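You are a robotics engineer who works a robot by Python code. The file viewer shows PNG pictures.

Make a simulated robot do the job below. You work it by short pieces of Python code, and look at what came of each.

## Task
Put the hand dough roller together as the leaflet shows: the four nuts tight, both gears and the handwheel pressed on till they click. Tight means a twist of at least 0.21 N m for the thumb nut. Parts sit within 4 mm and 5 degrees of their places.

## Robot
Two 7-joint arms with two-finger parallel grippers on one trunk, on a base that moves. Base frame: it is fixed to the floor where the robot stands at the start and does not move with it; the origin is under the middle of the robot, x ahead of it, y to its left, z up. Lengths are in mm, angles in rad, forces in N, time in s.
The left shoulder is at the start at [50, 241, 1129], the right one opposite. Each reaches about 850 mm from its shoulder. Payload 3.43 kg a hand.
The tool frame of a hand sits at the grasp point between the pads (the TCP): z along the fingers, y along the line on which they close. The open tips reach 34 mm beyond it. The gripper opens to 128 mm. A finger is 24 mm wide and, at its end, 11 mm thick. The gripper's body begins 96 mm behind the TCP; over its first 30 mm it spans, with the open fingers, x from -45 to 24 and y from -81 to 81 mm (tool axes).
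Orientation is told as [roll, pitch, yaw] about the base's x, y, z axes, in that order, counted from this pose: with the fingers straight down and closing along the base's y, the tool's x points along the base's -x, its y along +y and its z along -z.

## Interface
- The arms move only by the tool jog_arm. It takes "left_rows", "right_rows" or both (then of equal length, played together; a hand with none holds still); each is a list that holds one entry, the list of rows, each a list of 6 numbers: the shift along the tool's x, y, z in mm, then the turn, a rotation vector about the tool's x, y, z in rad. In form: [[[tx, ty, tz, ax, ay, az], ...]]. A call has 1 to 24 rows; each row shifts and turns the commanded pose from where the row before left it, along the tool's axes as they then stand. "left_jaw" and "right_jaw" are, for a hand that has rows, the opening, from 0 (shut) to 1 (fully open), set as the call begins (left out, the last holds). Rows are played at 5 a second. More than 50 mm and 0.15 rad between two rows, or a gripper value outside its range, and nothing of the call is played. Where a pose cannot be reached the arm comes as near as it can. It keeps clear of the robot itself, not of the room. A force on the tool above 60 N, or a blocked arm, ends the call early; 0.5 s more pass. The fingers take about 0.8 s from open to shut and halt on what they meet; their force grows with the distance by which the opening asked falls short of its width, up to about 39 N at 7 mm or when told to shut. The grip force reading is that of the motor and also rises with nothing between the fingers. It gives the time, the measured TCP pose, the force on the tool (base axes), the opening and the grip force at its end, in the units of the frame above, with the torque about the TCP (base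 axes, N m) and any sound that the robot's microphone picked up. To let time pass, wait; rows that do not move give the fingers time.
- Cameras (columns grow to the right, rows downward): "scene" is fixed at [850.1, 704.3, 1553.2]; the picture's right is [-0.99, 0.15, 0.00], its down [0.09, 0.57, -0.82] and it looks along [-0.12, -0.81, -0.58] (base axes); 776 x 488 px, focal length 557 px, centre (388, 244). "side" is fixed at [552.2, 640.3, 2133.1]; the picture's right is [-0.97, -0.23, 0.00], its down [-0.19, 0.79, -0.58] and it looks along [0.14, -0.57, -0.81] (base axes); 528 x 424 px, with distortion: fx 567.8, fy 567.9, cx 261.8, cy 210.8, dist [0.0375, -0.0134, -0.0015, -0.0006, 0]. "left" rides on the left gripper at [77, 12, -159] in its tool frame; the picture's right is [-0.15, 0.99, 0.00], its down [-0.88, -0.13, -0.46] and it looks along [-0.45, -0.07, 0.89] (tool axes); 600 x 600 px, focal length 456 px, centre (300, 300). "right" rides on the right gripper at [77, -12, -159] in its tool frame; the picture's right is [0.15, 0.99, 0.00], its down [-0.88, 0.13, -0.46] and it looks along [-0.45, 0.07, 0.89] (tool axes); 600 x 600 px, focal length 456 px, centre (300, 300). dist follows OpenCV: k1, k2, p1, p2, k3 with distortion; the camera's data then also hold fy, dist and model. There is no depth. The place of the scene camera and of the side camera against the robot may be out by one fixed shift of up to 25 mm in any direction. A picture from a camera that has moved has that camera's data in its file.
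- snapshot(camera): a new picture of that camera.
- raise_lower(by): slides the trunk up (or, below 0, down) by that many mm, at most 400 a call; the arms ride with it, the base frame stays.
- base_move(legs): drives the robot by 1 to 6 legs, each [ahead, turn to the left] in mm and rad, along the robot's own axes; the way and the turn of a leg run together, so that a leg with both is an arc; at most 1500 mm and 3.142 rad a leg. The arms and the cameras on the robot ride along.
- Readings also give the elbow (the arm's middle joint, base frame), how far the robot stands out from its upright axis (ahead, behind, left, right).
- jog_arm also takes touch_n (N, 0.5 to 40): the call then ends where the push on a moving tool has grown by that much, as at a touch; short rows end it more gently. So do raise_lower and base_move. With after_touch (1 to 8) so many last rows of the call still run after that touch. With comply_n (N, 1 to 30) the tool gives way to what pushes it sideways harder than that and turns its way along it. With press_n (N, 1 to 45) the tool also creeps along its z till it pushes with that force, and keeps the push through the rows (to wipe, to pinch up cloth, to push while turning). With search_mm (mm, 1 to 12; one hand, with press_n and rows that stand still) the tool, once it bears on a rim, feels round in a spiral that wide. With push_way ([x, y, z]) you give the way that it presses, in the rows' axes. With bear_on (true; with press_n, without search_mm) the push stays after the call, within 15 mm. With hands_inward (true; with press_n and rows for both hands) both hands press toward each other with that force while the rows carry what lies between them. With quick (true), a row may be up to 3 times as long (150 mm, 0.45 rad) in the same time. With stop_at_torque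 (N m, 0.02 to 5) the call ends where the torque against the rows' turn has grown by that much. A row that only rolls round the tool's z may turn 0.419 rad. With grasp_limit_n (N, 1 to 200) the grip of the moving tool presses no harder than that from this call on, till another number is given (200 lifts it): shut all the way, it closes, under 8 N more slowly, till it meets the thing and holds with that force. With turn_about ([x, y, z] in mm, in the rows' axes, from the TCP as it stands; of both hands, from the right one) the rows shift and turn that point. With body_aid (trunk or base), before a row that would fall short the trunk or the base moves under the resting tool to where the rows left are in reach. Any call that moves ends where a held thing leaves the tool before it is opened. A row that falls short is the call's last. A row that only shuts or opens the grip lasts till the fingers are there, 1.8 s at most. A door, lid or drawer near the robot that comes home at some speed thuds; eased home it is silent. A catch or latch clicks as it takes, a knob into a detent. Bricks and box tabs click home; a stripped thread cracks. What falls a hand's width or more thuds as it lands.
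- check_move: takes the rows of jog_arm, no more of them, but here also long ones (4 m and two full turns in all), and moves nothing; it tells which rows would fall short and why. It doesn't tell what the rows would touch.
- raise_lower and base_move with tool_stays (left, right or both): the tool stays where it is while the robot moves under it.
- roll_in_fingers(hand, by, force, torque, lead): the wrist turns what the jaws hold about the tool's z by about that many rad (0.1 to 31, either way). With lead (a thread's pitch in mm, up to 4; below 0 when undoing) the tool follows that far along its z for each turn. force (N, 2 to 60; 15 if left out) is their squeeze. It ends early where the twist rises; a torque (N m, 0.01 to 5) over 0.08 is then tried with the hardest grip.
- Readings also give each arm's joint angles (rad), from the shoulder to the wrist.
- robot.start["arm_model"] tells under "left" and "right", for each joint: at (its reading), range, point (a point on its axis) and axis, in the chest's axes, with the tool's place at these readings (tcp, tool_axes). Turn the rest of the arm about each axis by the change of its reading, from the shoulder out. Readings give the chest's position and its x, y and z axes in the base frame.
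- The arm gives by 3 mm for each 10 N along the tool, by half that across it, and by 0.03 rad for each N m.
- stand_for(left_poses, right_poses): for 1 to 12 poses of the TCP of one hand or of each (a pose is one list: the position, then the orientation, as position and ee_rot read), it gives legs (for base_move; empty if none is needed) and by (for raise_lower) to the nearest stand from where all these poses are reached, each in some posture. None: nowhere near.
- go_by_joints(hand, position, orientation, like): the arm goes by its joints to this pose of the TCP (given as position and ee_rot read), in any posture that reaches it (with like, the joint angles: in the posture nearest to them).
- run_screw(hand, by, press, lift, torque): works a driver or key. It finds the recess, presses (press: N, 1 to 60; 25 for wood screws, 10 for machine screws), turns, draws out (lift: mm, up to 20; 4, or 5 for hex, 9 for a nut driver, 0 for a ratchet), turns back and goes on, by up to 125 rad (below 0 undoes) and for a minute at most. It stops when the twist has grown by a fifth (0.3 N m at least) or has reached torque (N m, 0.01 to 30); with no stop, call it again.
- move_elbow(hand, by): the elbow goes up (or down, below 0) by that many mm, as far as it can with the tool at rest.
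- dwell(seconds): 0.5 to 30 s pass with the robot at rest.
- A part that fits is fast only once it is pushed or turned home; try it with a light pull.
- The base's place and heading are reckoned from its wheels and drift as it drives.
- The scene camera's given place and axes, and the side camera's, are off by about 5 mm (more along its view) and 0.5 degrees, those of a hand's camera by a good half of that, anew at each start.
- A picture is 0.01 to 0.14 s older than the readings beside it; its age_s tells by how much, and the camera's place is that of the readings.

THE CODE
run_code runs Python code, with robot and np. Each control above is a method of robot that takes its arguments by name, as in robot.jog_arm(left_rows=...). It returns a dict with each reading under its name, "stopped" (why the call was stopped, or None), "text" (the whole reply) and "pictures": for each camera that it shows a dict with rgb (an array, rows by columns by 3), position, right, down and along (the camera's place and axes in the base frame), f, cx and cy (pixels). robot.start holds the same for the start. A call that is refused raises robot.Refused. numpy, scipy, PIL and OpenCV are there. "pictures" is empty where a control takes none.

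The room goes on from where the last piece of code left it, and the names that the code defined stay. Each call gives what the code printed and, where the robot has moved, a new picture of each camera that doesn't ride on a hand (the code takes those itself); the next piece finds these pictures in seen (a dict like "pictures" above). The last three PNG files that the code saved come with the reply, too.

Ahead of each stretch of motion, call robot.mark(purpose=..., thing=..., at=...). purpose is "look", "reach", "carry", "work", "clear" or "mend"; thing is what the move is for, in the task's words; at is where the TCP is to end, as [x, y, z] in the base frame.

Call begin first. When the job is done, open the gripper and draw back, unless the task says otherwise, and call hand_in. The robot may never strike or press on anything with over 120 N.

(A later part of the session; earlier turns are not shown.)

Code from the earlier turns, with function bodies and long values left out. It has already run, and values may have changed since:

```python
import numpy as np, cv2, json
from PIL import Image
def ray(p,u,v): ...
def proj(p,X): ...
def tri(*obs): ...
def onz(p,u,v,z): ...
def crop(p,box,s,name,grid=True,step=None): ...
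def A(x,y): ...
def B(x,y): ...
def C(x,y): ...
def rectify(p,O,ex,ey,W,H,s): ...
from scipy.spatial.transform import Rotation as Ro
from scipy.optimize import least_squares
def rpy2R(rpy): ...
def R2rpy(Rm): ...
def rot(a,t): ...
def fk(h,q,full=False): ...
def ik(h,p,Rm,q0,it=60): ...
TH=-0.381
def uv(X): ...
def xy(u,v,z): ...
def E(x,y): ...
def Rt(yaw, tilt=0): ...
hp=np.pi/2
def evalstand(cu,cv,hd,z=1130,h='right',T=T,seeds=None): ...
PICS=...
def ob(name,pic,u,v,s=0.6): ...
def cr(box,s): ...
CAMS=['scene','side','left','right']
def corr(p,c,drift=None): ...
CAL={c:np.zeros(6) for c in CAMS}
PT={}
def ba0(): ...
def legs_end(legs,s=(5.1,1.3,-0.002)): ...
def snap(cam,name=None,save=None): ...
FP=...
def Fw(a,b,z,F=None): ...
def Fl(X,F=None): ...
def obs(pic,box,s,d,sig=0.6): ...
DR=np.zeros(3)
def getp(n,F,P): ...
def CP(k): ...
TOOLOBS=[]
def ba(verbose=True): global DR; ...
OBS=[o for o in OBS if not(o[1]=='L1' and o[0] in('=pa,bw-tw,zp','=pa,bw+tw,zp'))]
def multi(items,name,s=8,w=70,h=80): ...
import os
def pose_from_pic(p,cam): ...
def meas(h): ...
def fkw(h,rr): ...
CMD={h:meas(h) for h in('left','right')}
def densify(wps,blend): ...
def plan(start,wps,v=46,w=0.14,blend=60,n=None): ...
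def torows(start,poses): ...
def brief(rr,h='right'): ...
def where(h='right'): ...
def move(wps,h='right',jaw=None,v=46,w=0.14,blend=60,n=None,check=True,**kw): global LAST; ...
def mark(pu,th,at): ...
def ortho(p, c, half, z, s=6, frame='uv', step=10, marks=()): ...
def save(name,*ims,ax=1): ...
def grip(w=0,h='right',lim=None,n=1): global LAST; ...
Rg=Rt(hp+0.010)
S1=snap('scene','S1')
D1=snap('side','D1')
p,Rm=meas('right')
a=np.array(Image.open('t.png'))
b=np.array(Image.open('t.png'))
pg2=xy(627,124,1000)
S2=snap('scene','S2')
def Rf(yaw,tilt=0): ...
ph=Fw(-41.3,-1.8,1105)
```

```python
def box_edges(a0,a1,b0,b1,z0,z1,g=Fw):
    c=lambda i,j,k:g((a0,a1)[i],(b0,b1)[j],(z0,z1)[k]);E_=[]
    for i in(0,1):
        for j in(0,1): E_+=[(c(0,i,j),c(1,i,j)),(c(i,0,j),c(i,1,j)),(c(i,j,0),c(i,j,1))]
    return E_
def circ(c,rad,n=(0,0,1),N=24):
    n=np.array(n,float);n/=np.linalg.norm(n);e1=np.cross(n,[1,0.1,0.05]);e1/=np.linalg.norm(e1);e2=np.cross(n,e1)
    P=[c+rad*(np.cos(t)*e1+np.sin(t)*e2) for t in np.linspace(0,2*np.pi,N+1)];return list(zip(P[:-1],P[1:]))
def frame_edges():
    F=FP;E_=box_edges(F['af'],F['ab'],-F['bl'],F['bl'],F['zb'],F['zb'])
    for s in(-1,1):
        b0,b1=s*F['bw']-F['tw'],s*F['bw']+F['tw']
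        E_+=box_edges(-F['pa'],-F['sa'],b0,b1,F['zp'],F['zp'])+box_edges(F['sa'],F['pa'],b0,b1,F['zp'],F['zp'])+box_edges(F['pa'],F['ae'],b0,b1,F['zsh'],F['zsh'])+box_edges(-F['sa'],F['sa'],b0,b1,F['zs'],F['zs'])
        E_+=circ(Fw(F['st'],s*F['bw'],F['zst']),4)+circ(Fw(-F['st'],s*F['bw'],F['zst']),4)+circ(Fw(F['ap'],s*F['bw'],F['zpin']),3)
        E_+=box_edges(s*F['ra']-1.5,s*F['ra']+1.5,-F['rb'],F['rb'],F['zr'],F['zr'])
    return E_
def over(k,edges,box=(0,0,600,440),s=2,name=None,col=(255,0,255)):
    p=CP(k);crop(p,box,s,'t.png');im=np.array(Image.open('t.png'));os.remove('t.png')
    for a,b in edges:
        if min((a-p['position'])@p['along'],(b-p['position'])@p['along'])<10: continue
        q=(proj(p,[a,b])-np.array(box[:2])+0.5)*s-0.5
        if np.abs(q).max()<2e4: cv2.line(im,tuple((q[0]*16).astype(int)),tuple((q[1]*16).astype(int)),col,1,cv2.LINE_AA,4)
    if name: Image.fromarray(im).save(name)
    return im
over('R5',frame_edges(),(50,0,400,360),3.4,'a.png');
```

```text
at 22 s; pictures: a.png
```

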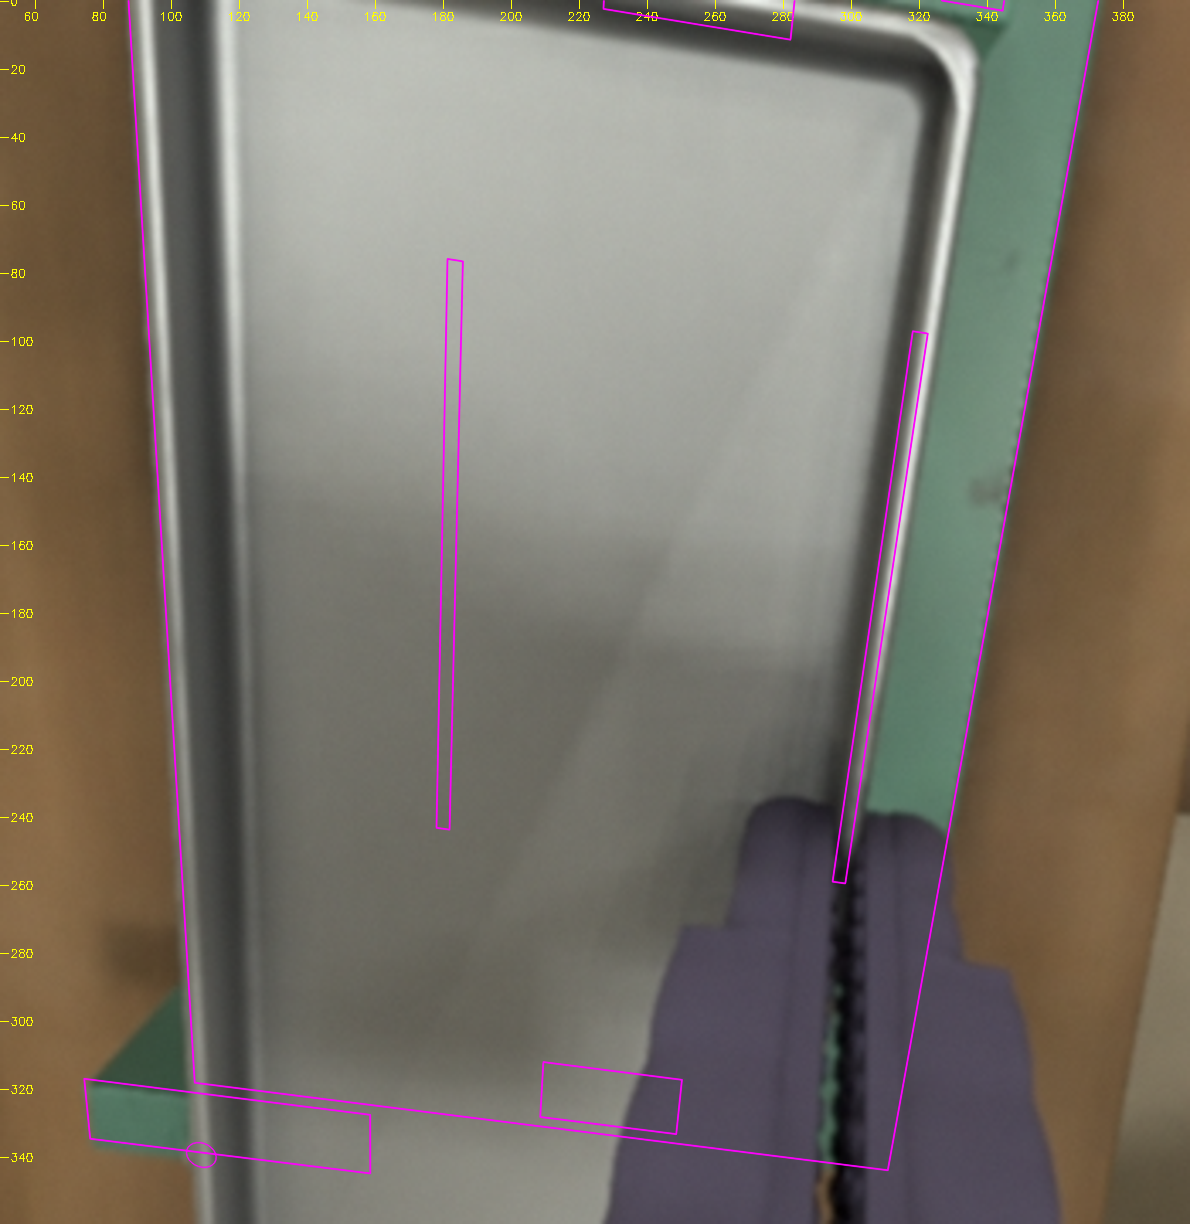

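```python
obs('R5',(50,0),3.4,{'=ae,bw-tw,zsh':(87,1085),'=ae,bw+tw,zsh':(92,1146),'=-pa,-bw+tw,zb':(1003,27)})
ba()
def sync(h='right',rot=0.5):
    p,Rm=meas(h);e=Ro.from_matrix(Rm@CMD[h][1].T).as_rotvec()
    CMD[h]=(p,Ro.from_rotvec(e*rot).as_matrix()@CMD[h][1])
sync()
move([(Fw(-41.3,-1.5,1080),Rf(hp)),(Fw(-41.3,-1.5,975),Rf(hp))],v=28,blend=15)
snap('right','R6');over('R6',frame_edges(),(50,0,450,440),2.8,'a.png');
```

```text
scene [ 8.9032 -8.0342  1.0166  0.0011 -0.0038 -0.0011]
side [11.192   0.7913  4.0733 -0.0005  0.0019 -0.0052]
left [ 3.0618 -2.0681  0.2937 -0.0009  0.0058 -0.0034]
right [ 2.9646 -2.0863  1.3691 -0.0045 -0.008  -0.0023]
drift [0.3841 0.2831 0.0069] rms 1.86
{'x': 789.7, 'y': 179.3, 'psi': -0.4319, 'zb': 922.4, 'bw': 110.2, 'tw': 7.3, 'sa': 15.9, 'pa': 46.5, 'zp': 1034.6, 'zs': 952.9, 'zsh': 984.5, 'ae': 105.3, 'st': 31.9, 'zst': 1056.1, 'ap': 77.5, 'zpin': 995.4, 'af': -69.6, 'ab': 108.3, 'bl': 139.3, 'ra': 46.0, 'rb': 59.3, 'zr': 927.1}
  out ('boardc2', 'R0') [-0.6 -4. ]
  out ('=st,bw,zst', 'R1') [2.4 1.4]
  out ('=pa,bw-tw,zsh', 'R1') [ 2.4 -0.9]
  out ('=-pa,-bw+tw,zb', 'R5') [-19.3  25.4]
t23.8 right F[ 0.1  0.1 -1.4] M[0.07, 0.04, 0.01] w2.5 g23.7 q[ 1.66  0.48 -1.62  1.74  1.65 -1.55  0.32] chest z1191.5 stop=None ["right joints allow a turn about the tool's z of: [2.618, -3.316]"]
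   at uv[626.5 459.7 974.4] frame[-39.8  -2.4 974.4] meas-cmd[ 1.  -1.4 -0.6] rot[-0.0009  0.0008  0.001 ]
at 24 s; pictures: scene, side, a.png
```

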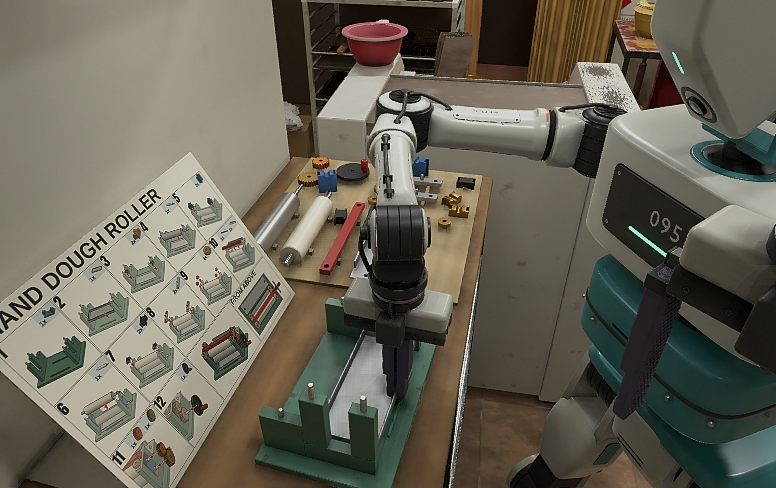

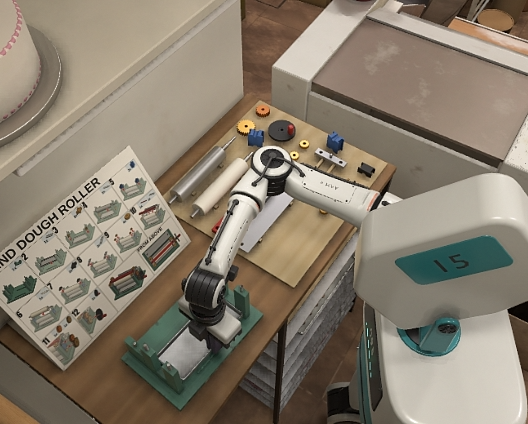

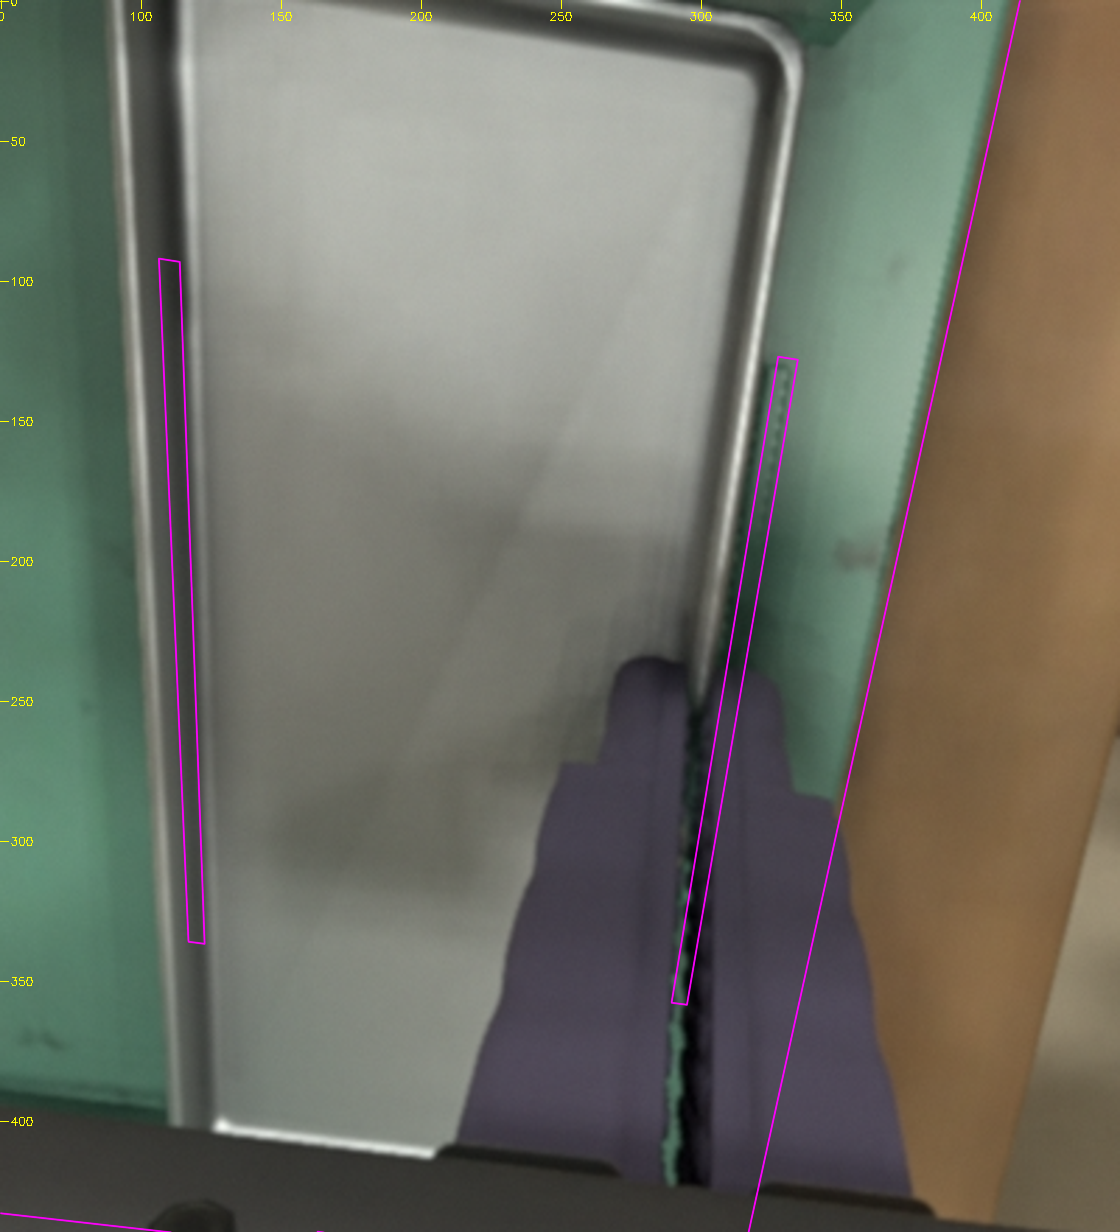

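```python
OBS=[o for o in OBS if not(o[1]=='R5' and o[0]=='=-pa,-bw+tw,zb') and not(o[1]=='R0' and o[0]=='boardc2')]
obs('R6',(50,0),2.8,{'=-pa,-bw+tw,zb':(829,46),'=-ra,-rb,zr':(781,363)},1.0)
from scipy.sparse import lil_matrix
JIT={}
def jit(p,j):
    q=dict(p);Rj=Ro.from_rotvec(j[3:]).as_matrix();c=np.array(p['position'])+150*np.array(p['along'])
    q.update(position=c+j[:3]+Rj@(np.array(p['position'])-c),right=Rj@p['right'],down=Rj@p['down'],along=Rj@p['along']);return q
def CP(k,j=False):
    p=PICS[k] if isinstance(k,str) else k
    q=corr(p,CAL[p['cam']],DR if (p['ep']==0 or p['cam'] in('scene','side')) else None)
    return jit(q,JIT[k]) if j and k in JIT else q
def ba(verbose=True):
    global DR
    names=sorted({o[0] for o in OBS if o[0][0]!='='})
    X0=[PT[n] if n in PT else tri(*[(CP(o[1]),o[2],o[3]) for o in OBS if o[0]==n])[0] for n in names]
    fk_=list(FP);nf=len(fk_);codes={o[0]:compile(o[0][1:],'','eval') for o in OBS if o[0][0]=='='}
    bypic={k:[o for o in OBS if o[1]==k] for k in PICS};bypic={k:v for k,v in bypic.items() if v}
    js=[k for k in bypic if PICS[k]['cam'] in('left','right')];o1=27+nf;o2=o1+3*len(names)
    F0=np.array(list(FP.values()))
    def res(x):
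        cs={c:x[6*i:6*i+6] for i,c in enumerate(CAMS)};dr=x[24:27];F=dict(zip(fk_,x[27:o1]));P=dict(zip(names,x[o1:o2].reshape(-1,3)));J=x[o2:].reshape(-1,6)
        for n,cd in codes.items(): P[n]=Fw(*eval(cd,{},F),F)
        r=[]
        for k,os_ in bypic.items():
            p=PICS[k];pc=corr(p,cs[p['cam']],dr if(p['ep']==0 or p['cam'] in('scene','side')) else None)
            if k in js: pc=jit(pc,J[js.index(k)])
            r.append(((proj(pc,[P[o[0]] for o in os_])-np.array([o[2:4] for o in os_]))/np.array([o[4] for o in os_])[:,None]).ravel())
        for cam,pm,X,u,v,sg in TOOLOBS: r.append((proj(corr(pm,cs[cam]),X)[0]-[u,v])/sg)
        for c in CAMS: r.append(cs[c]/(np.array([15]*3+[0.007]*3) if c in('scene','side') else np.array([2.]*3+[0.005]*3)))
        r.append(dr/[15,15,0.02]);r.append((J/np.array([0.6]*3+[0.0015]*3)).ravel());r.append((x[27:o1]-F0)/100)
        return np.concatenate(r)
    s=least_squares(res,np.r_[np.concatenate([CAL[c] for c in CAMS]),DR,F0,np.ravel(X0),np.ravel([JIT.get(k,np.zeros(6)) for k in js])],x_scale='jac',loss='soft_l1',f_scale=1.5,max_nfev=25)
    for i,c in enumerate(CAMS): CAL[c]=s.x[6*i:6*i+6]
    DR=s.x[24:27];FP.update(zip(fk_,s.x[27:o1]));JIT.update(zip(js,s.x[o2:].reshape(-1,6)))
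    for n,X in zip(names,s.x[o1:o2].reshape(-1,3)): PT[n]=X
    if verbose:
        print('right',CAL['right'].round(4),'drift',DR.round(4),'rms',np.sqrt(np.mean(s.fun**2)).round(2));print({k:round(float(v),4 if k=='psi' else 1) for k,v in FP.items()})
        allo=[o for v in bypic.values() for o in v]
        for o,e in zip(allo,s.fun[:2*len(allo)].reshape(-1,2)):
            if np.linalg.norm(e)>2.2: print('  out',o[:2],e.round(1))
        print({k:JIT[k][:3].round(1).tolist() for k in js[-5:]})
import time;t0=time.time();ba();print(time.time()-t0)
print(uv(PT['boardc2']),uv(PT['plate2']))
p,Rm=where()
save('a.png',ortho('R6',(-20,-10),(50,105),FP['zr'],6,'f'),ortho('R6',(-20,-10),(50,105),p[2]-23,6,'f'),ax=0)
```

```text
right [ 3.4352 -1.4389  1.12   -0.001  -0.0088 -0.0009] drift [-1.0818 -1.7624  0.01  ] rms 0.49
{'x': 790.8, 'y': 179.9, 'psi': -0.4324, 'zb': 919.6, 'bw': 110.2, 'tw': 7.5, 'sa': 16.0, 'pa': 46.6, 'zp': 1032.8, 'zs': 950.4, 'zsh': 981.9, 'ae': 105.9, 'st': 32.0, 'zst': 1054.2, 'ap': 77.8, 'zpin': 993.4, 'af': -70.0, 'ab': 108.9, 'bl': 139.7, 'ra': 46.3, 'rb': 59.6, 'zr': 924.7}
  out ('=pa,bw-tw,zsh', 'R1') [ 1.8 -2. ]
{'R1': [0.8, 0.2, 0.2], 'R2': [0.2, -0.0, -0.1], 'R4': [-0.4, 0.2, -0.1], 'R5': [0.0, -0.4, -0.1], 'R6': [-0.3, -0.4, 0.2]}
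6.020534992218018
[572.51710838 223.94959001 912.54787618] [743.8595918  206.24943938 928.9675257 ]
   at uv[626.5 459.7 974.4] frame[-40.5  -3.5 974.4] meas-cmd[ 1.  -1.4 -0.6] rot[-0.0009  0.0008  0.001 ]
at 24 s; pictures: a.png
```

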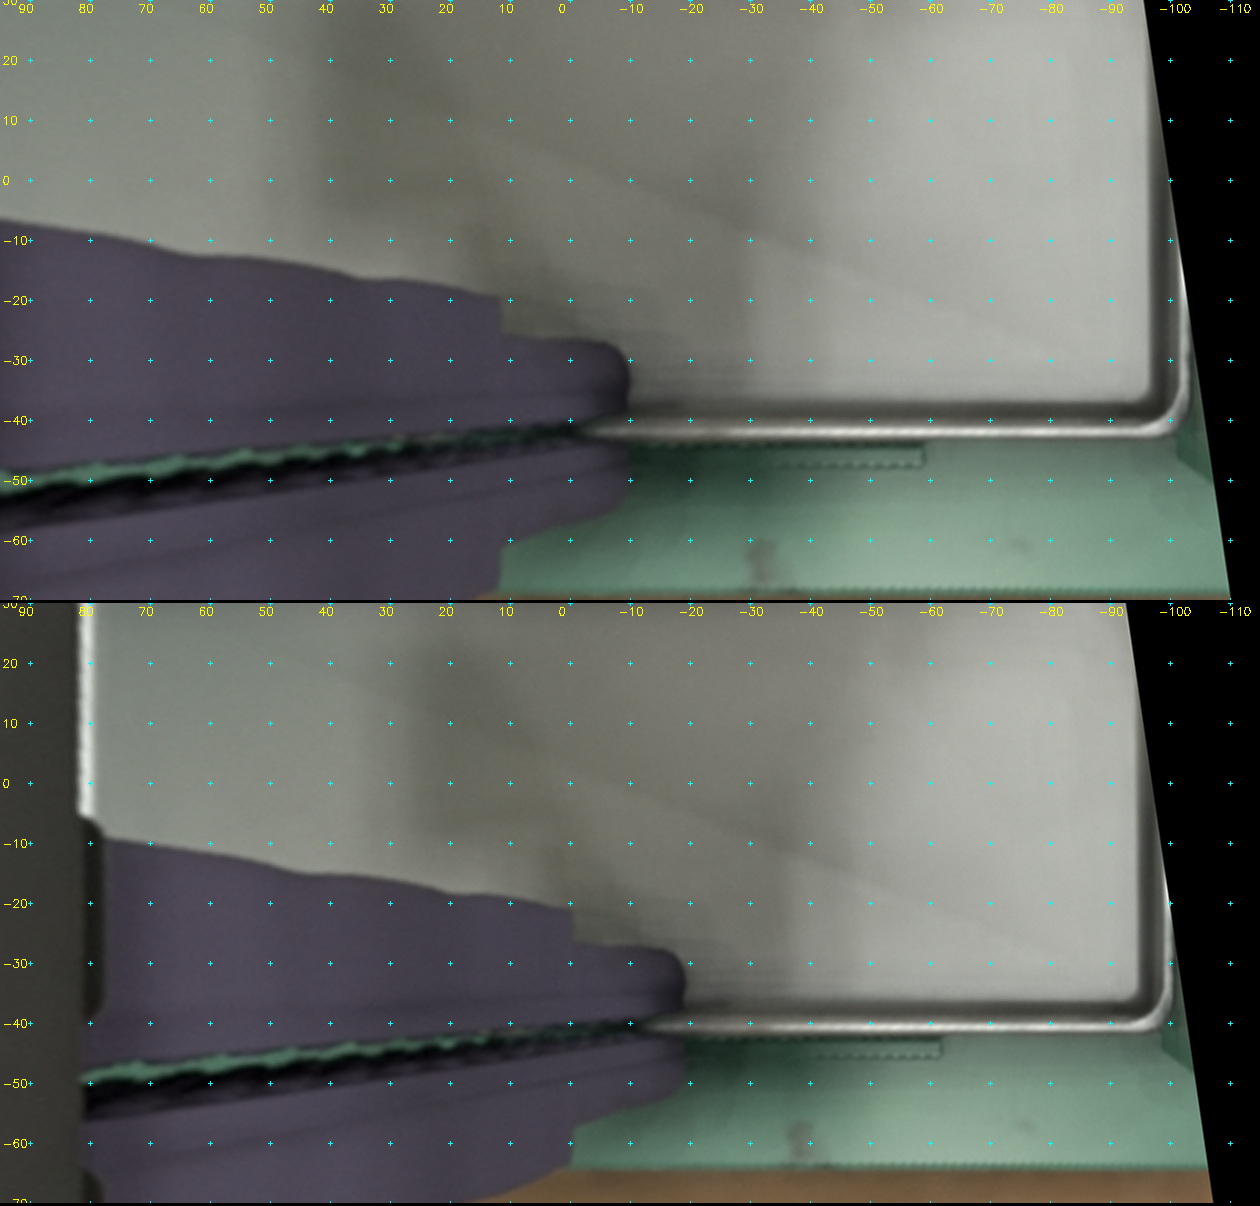

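```python
sync()
move([(Fw(-41.1,-1.6,968),Rf(hp)),(Fw(-41.1,-1.6,952),Rf(hp))],v=4,blend=3,touch_n=4)
snap('right','R7');over('R7',frame_edges(),(50,0,450,440),2.8,'a.png');
```

```text
t25.5 right F[0.4 0.7 0.2] M[0.05, 0.03, 0.02] w2.5 g23.8 q[ 1.64  0.47 -1.63  1.74  1.62 -1.54  0.33] chest z1191.4 stop=stopped in row 6 (right hand): the force on the tool changed by as much as was asked; the commanded pose now lies on the row's line, as far along as the tool got ["right joints allow a turn about the tool's z of: [2.618, -3.316]", "stopped in row 6 (right hand): the force on the tool changed by as much as was asked; the commanded pose now lies on the row's line, as far along as the tool got"]
   at uv[625.  461.2 962. ] frame[-42.2  -2.  962. ] meas-cmd[0. 0. 0.] rot[0. 0. 0.]
at 26 s; pictures: scene, side, a.png
```

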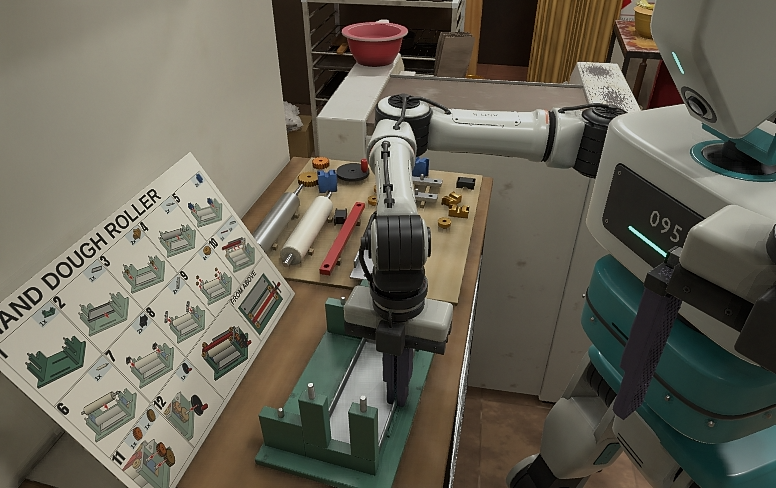

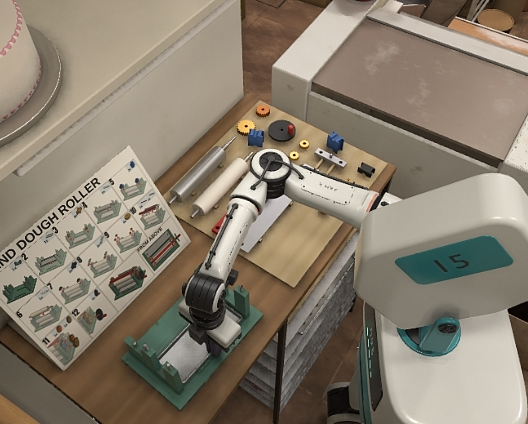

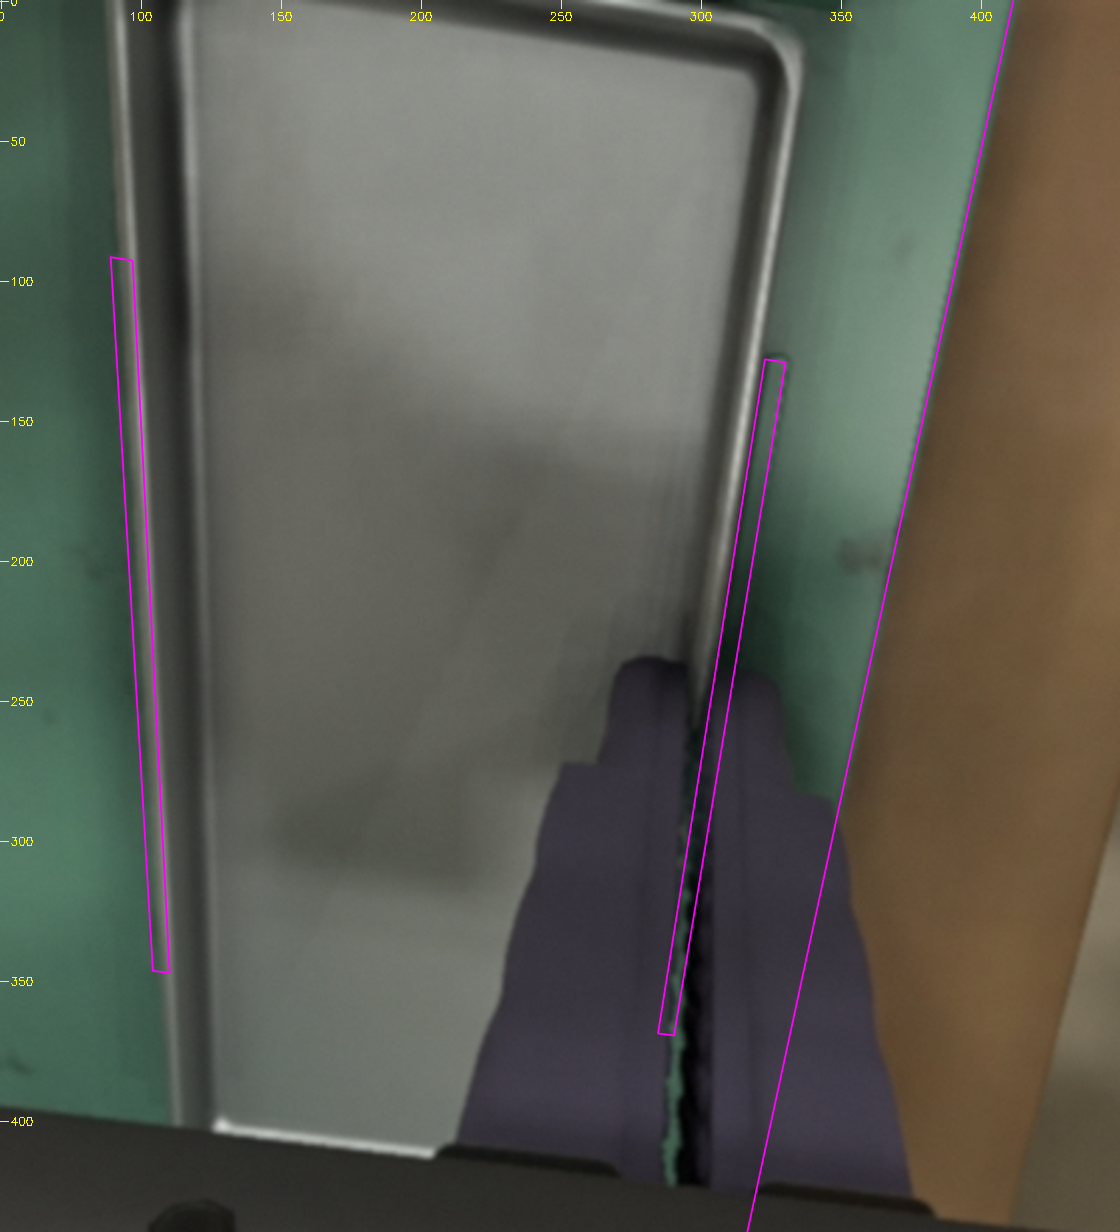

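```python
mark('clear','tray',Fw(-42,-2,1110))
grip(16,lim=200)
save('a.png',ortho('R0',(700,-110),(135,150),926,4.2,step=20))
save('b.png',ortho('D0',(790,-110),(235,150),926,2.8,step=20),)
```

```text
t26.3 right F[ 0.7 -0.1  0.8] M[-0.01, -0.01, 0.03] w15.9 g0.2 q[ 1.64  0.48 -1.63  1.74  1.62 -1.54  0.33] chest z1191.5 stop=None ["right joints allow a turn about the tool's z of: [2.618, -3.316]"]
at 26 s; pictures: scene, side, a.png, b.png
```

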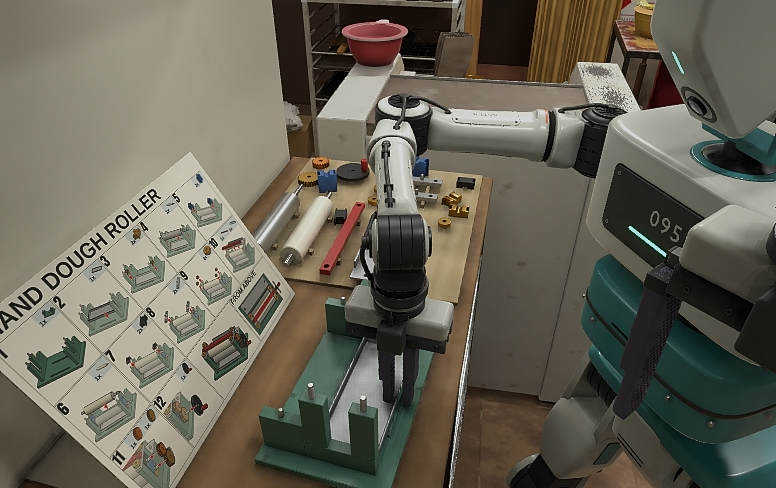

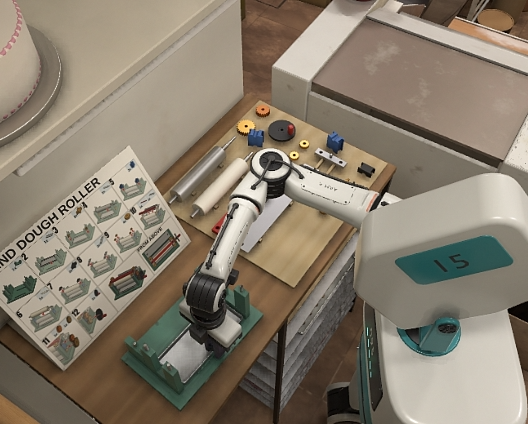

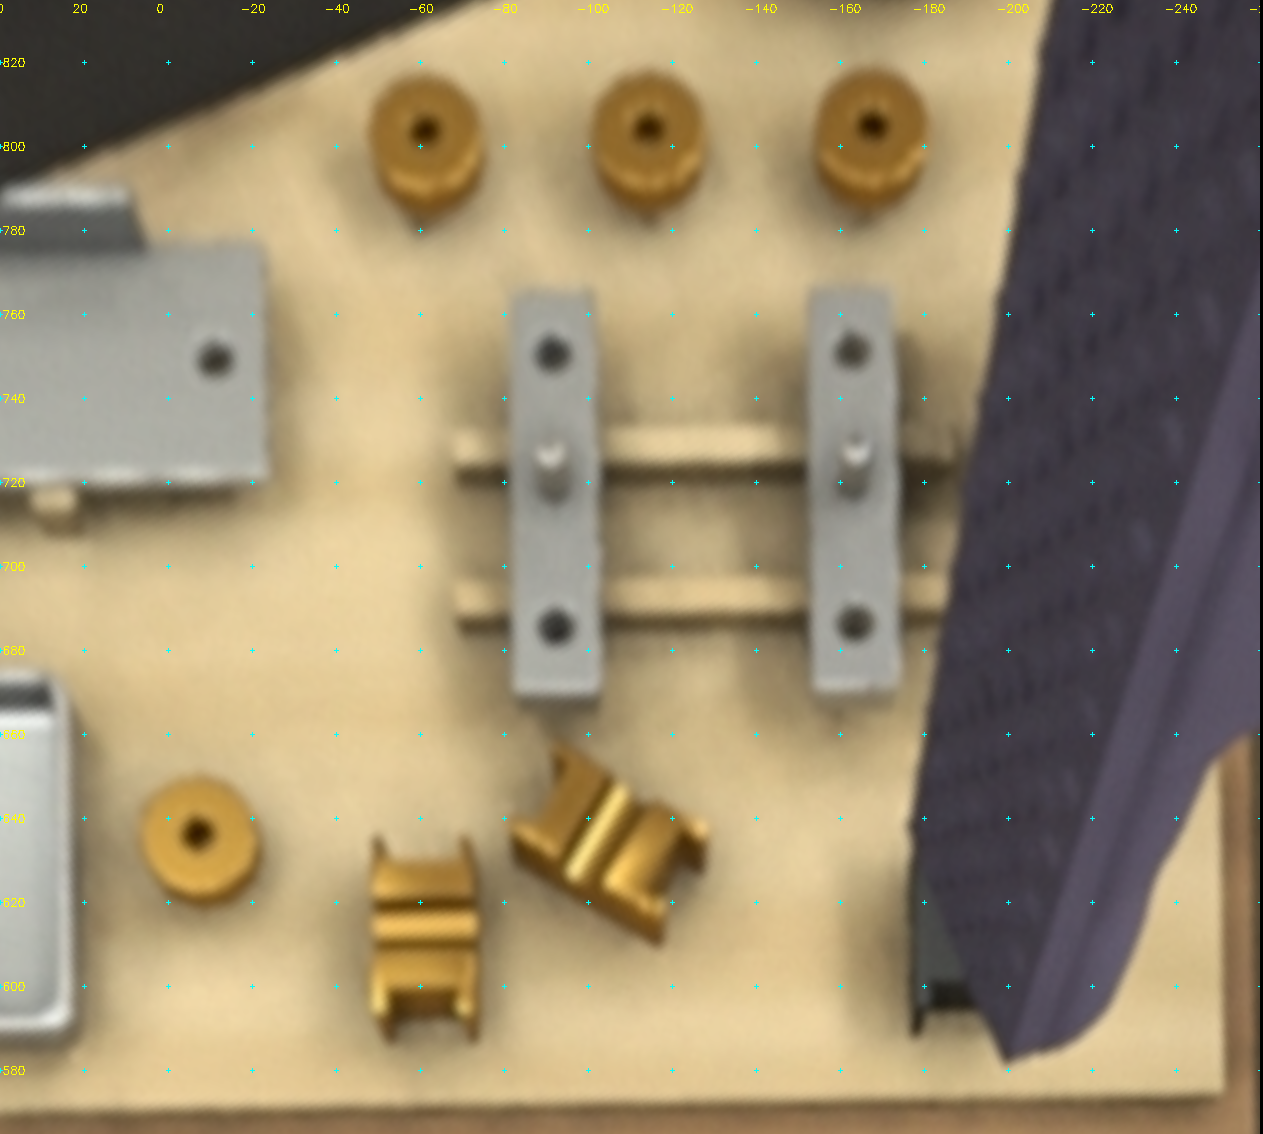

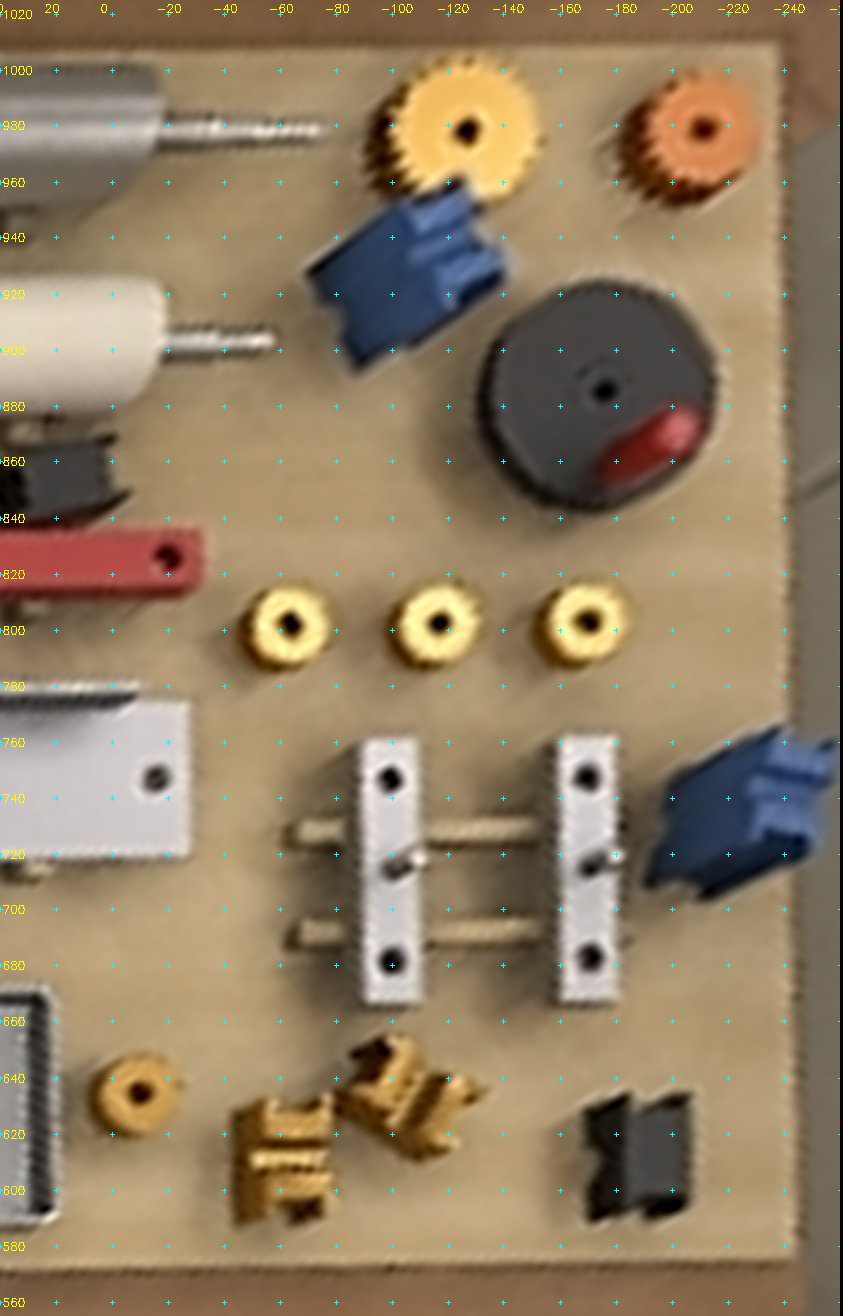

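```python
sync()
ph=xy(611,-61,1000)
mark('reach','brass bearing 1',xy(611,-61,950))
move([(Fw(-42,-2,1125),Rf(hp)),(xy(650,200,1125),Rt(0.8)),(xy(625,-40,1060),Rt(0)),(ph,Rt(0))],jaw=None,blend=[50,100,40])
snap('right','R8','b.png');
save('a.png',ortho('R8',(620,-70),(50,70),926,9))
```

```text
CHECK right hand would fall short: row 13, 14, 15, 16 (row 13: joint 6 at its end (1 is at the shoulder); short by 31.0 mm and 0.105 rad; another posture of the arm reaches the last pose; with body_aid the robot looks for a place from which the rows are in reach)
Traceback (most recent call last):
  File "code29", line 4, in <module>
    move([(Fw(-42,-2,1125),Rf(hp)),(xy(650,200,1125),Rt(0.8)),(xy(625,-40,1060),Rt(0)),(ph,Rt(0))],jaw=None,blend=[50,100,40])
    ~~~~^^^^^^^^^^^^^^^^^^^^^^^^^^^^^^^^^^^^^^^^^^^^^^^^^^^^^^^^^^^^^^^^^^^^^^^^^^^^^^^^^^^^^^^^^^^^^^^^^^^^^^^^^^^^^^^^^^^^^^
  File "code16", line 57, in move
    if 'short' in c['text'] and 'no row' not in c['text'].lower(): print('CHECK',c['text']);raise RuntimeError('short')
                                                                                            ^^^^^^^^^^^^^^^^^^^^^^^^^^^
RuntimeError: short
at 26 s; pictures: scene, side
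```

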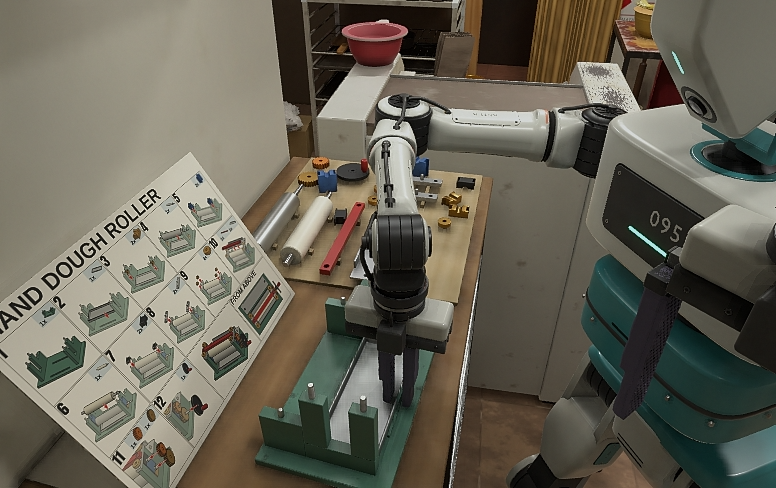

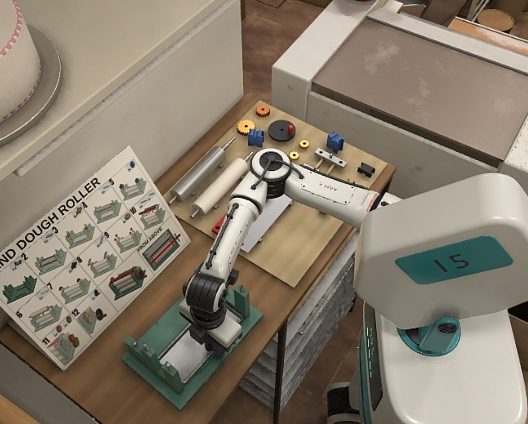

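```python
def chk(wps,h='right',**kw):
    poses=plan(CMD[h],wps,**kw);rows=torows(CMD[h],poses[::2]+poses[-1:] if len(poses)>24 else poses)
    t=robot.check_move(**{h+'_rows':[rows]})['text'];print(len(poses),t);return 'short' not in t
wps=[(Fw(-42,-2,1115),Rf(hp)),(xy(665,280,1115),Rt(1.0)),(xy(700,100,1050),Rt(0.4)),(xy(615,-55,1030),Rt(0)),(ph,Rt(0))]
if chk(wps,blend=[45,60,90,30]):
    move(wps,jaw=38,blend=[45,60,90,30])
    snap('right','R8','b.png');
    save('a.png',ortho('R8',(620,-70),(50,70),926,9))
```

```text
18 every row is in reach
t30.3 right F[0.5 0.3 0.6] M[0.01, 0.0, -0.02] w38.1 g0.1 q[ 1.56  2.35 -1.39  2.29  1.69 -1.69  0.54] chest z1190.3 stop=None ["right joints allow a turn about the tool's z of: [2.443, -3.491]"]
   at uv[611.7 -60.9 998.6] frame[ -28.6 -524.2  998.6] meas-cmd[ 0.7 -0.2 -1.4] rot[ 0.0002 -0.      0.0037]
at 30 s; pictures: scene, side, b.png, a.png
```

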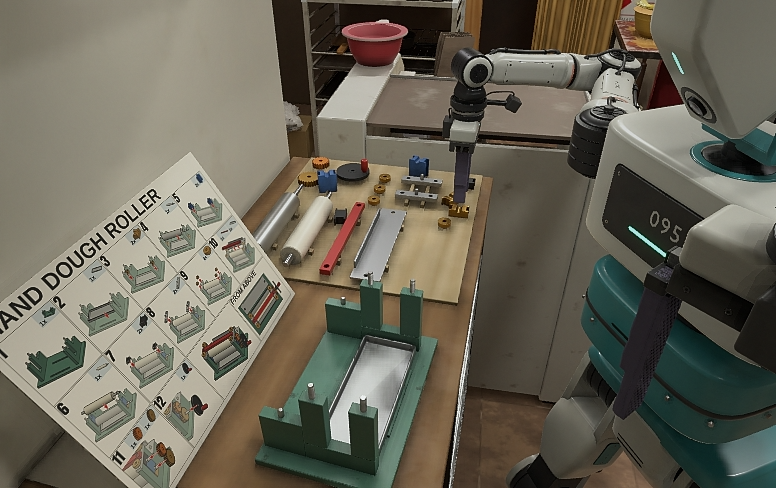

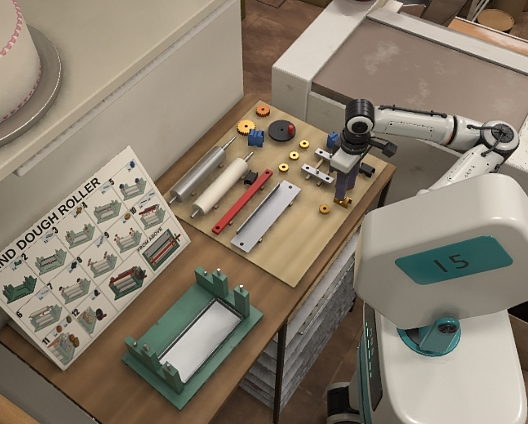

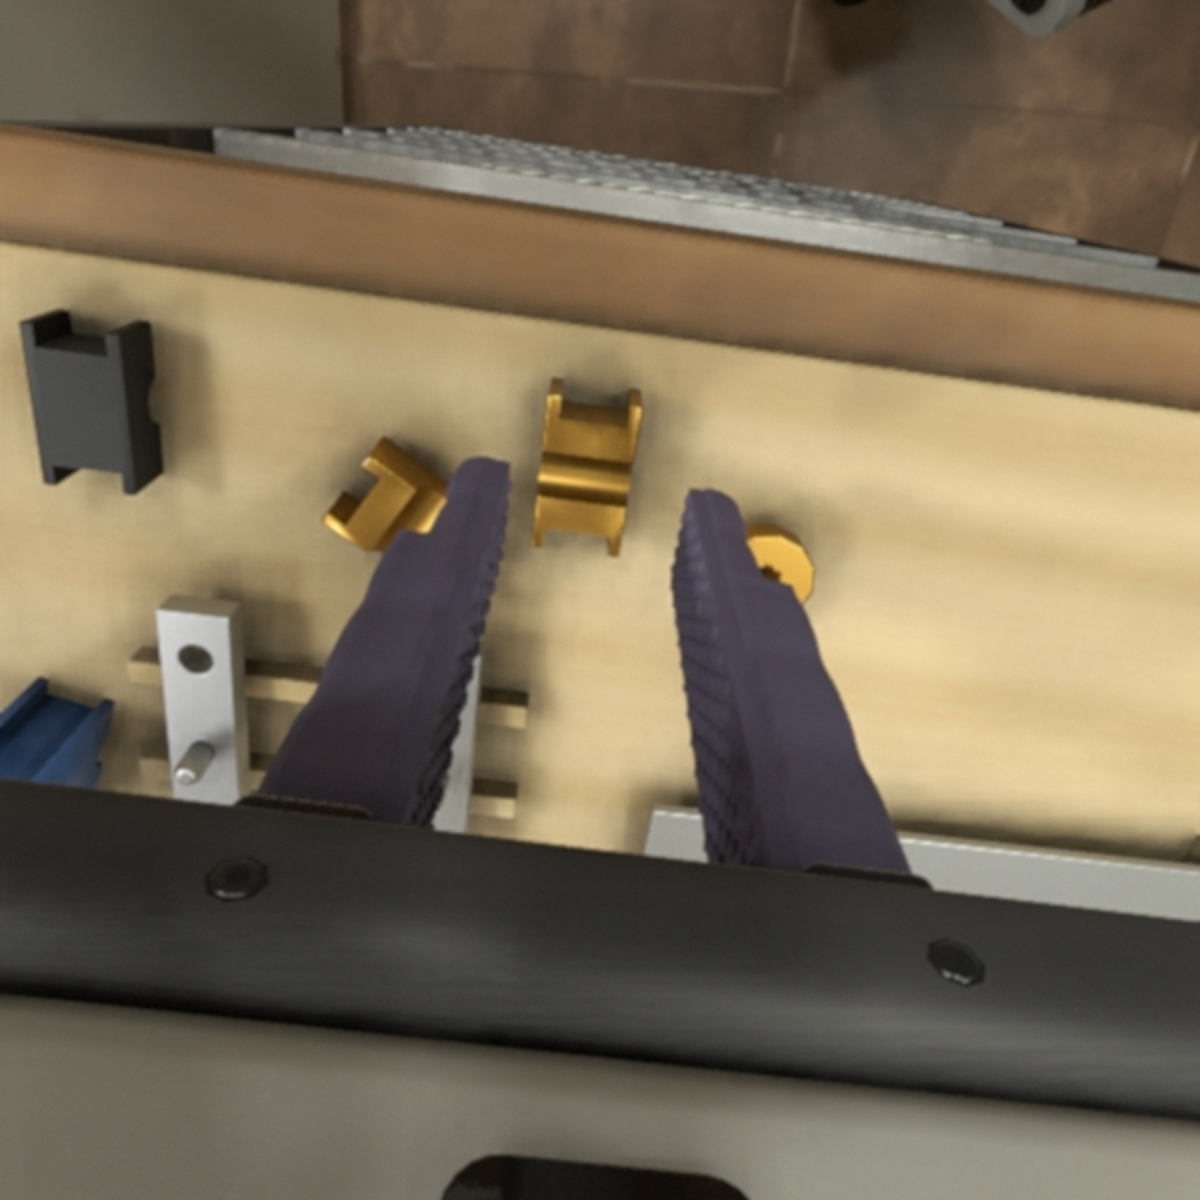

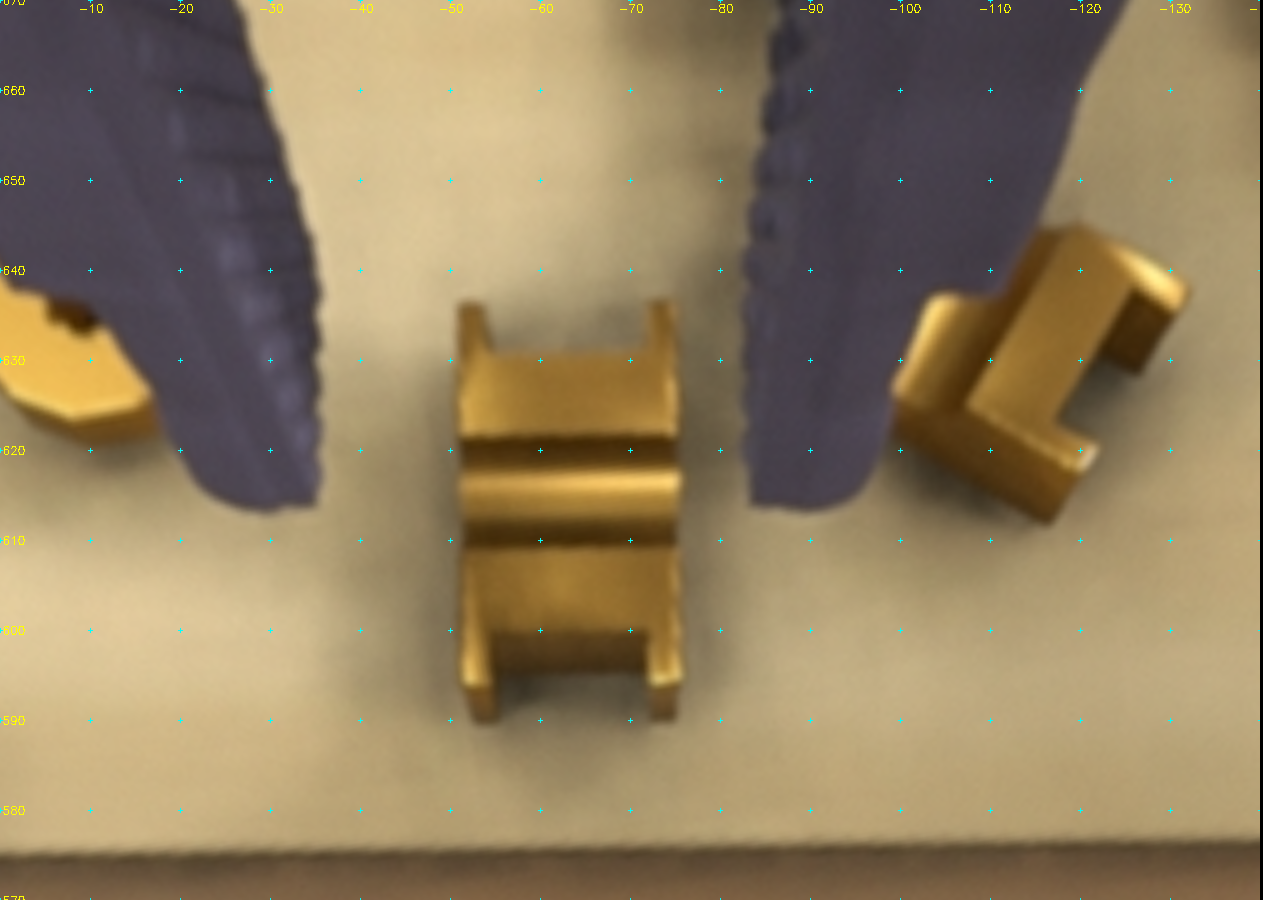

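```python
ZB=912.5
sync()
pg=xy(614,-63.3,951);Rg=Rt(0.007)
mark('reach','brass bearing 1',pg)
move([(xy(614,-63.3,980),Rg),(pg,Rg)],jaw=32,v=10,blend=10)
snap('right','R9')
save('a.png',ortho('R9',(620,-70),(50,70),929.5,9))
```

```text
t32.0 right F[-0.1  0.8 -0.2] M[0.03, 0.0, -0.02] w32.2 g0.0 q[ 1.54  2.35 -1.57  2.3   1.58 -1.54  0.53] chest z1190.3 stop=None ["right joints allow a turn about the tool's z of: [2.443, -3.491]"]
   at uv[613.5 -61.8 953.1] frame[ -26.7 -525.   953.1] meas-cmd[0.1 1.5 2.1] rot[ 0.0007  0.0003 -0.0031]
at 32 s; pictures: scene, side, a.png
```

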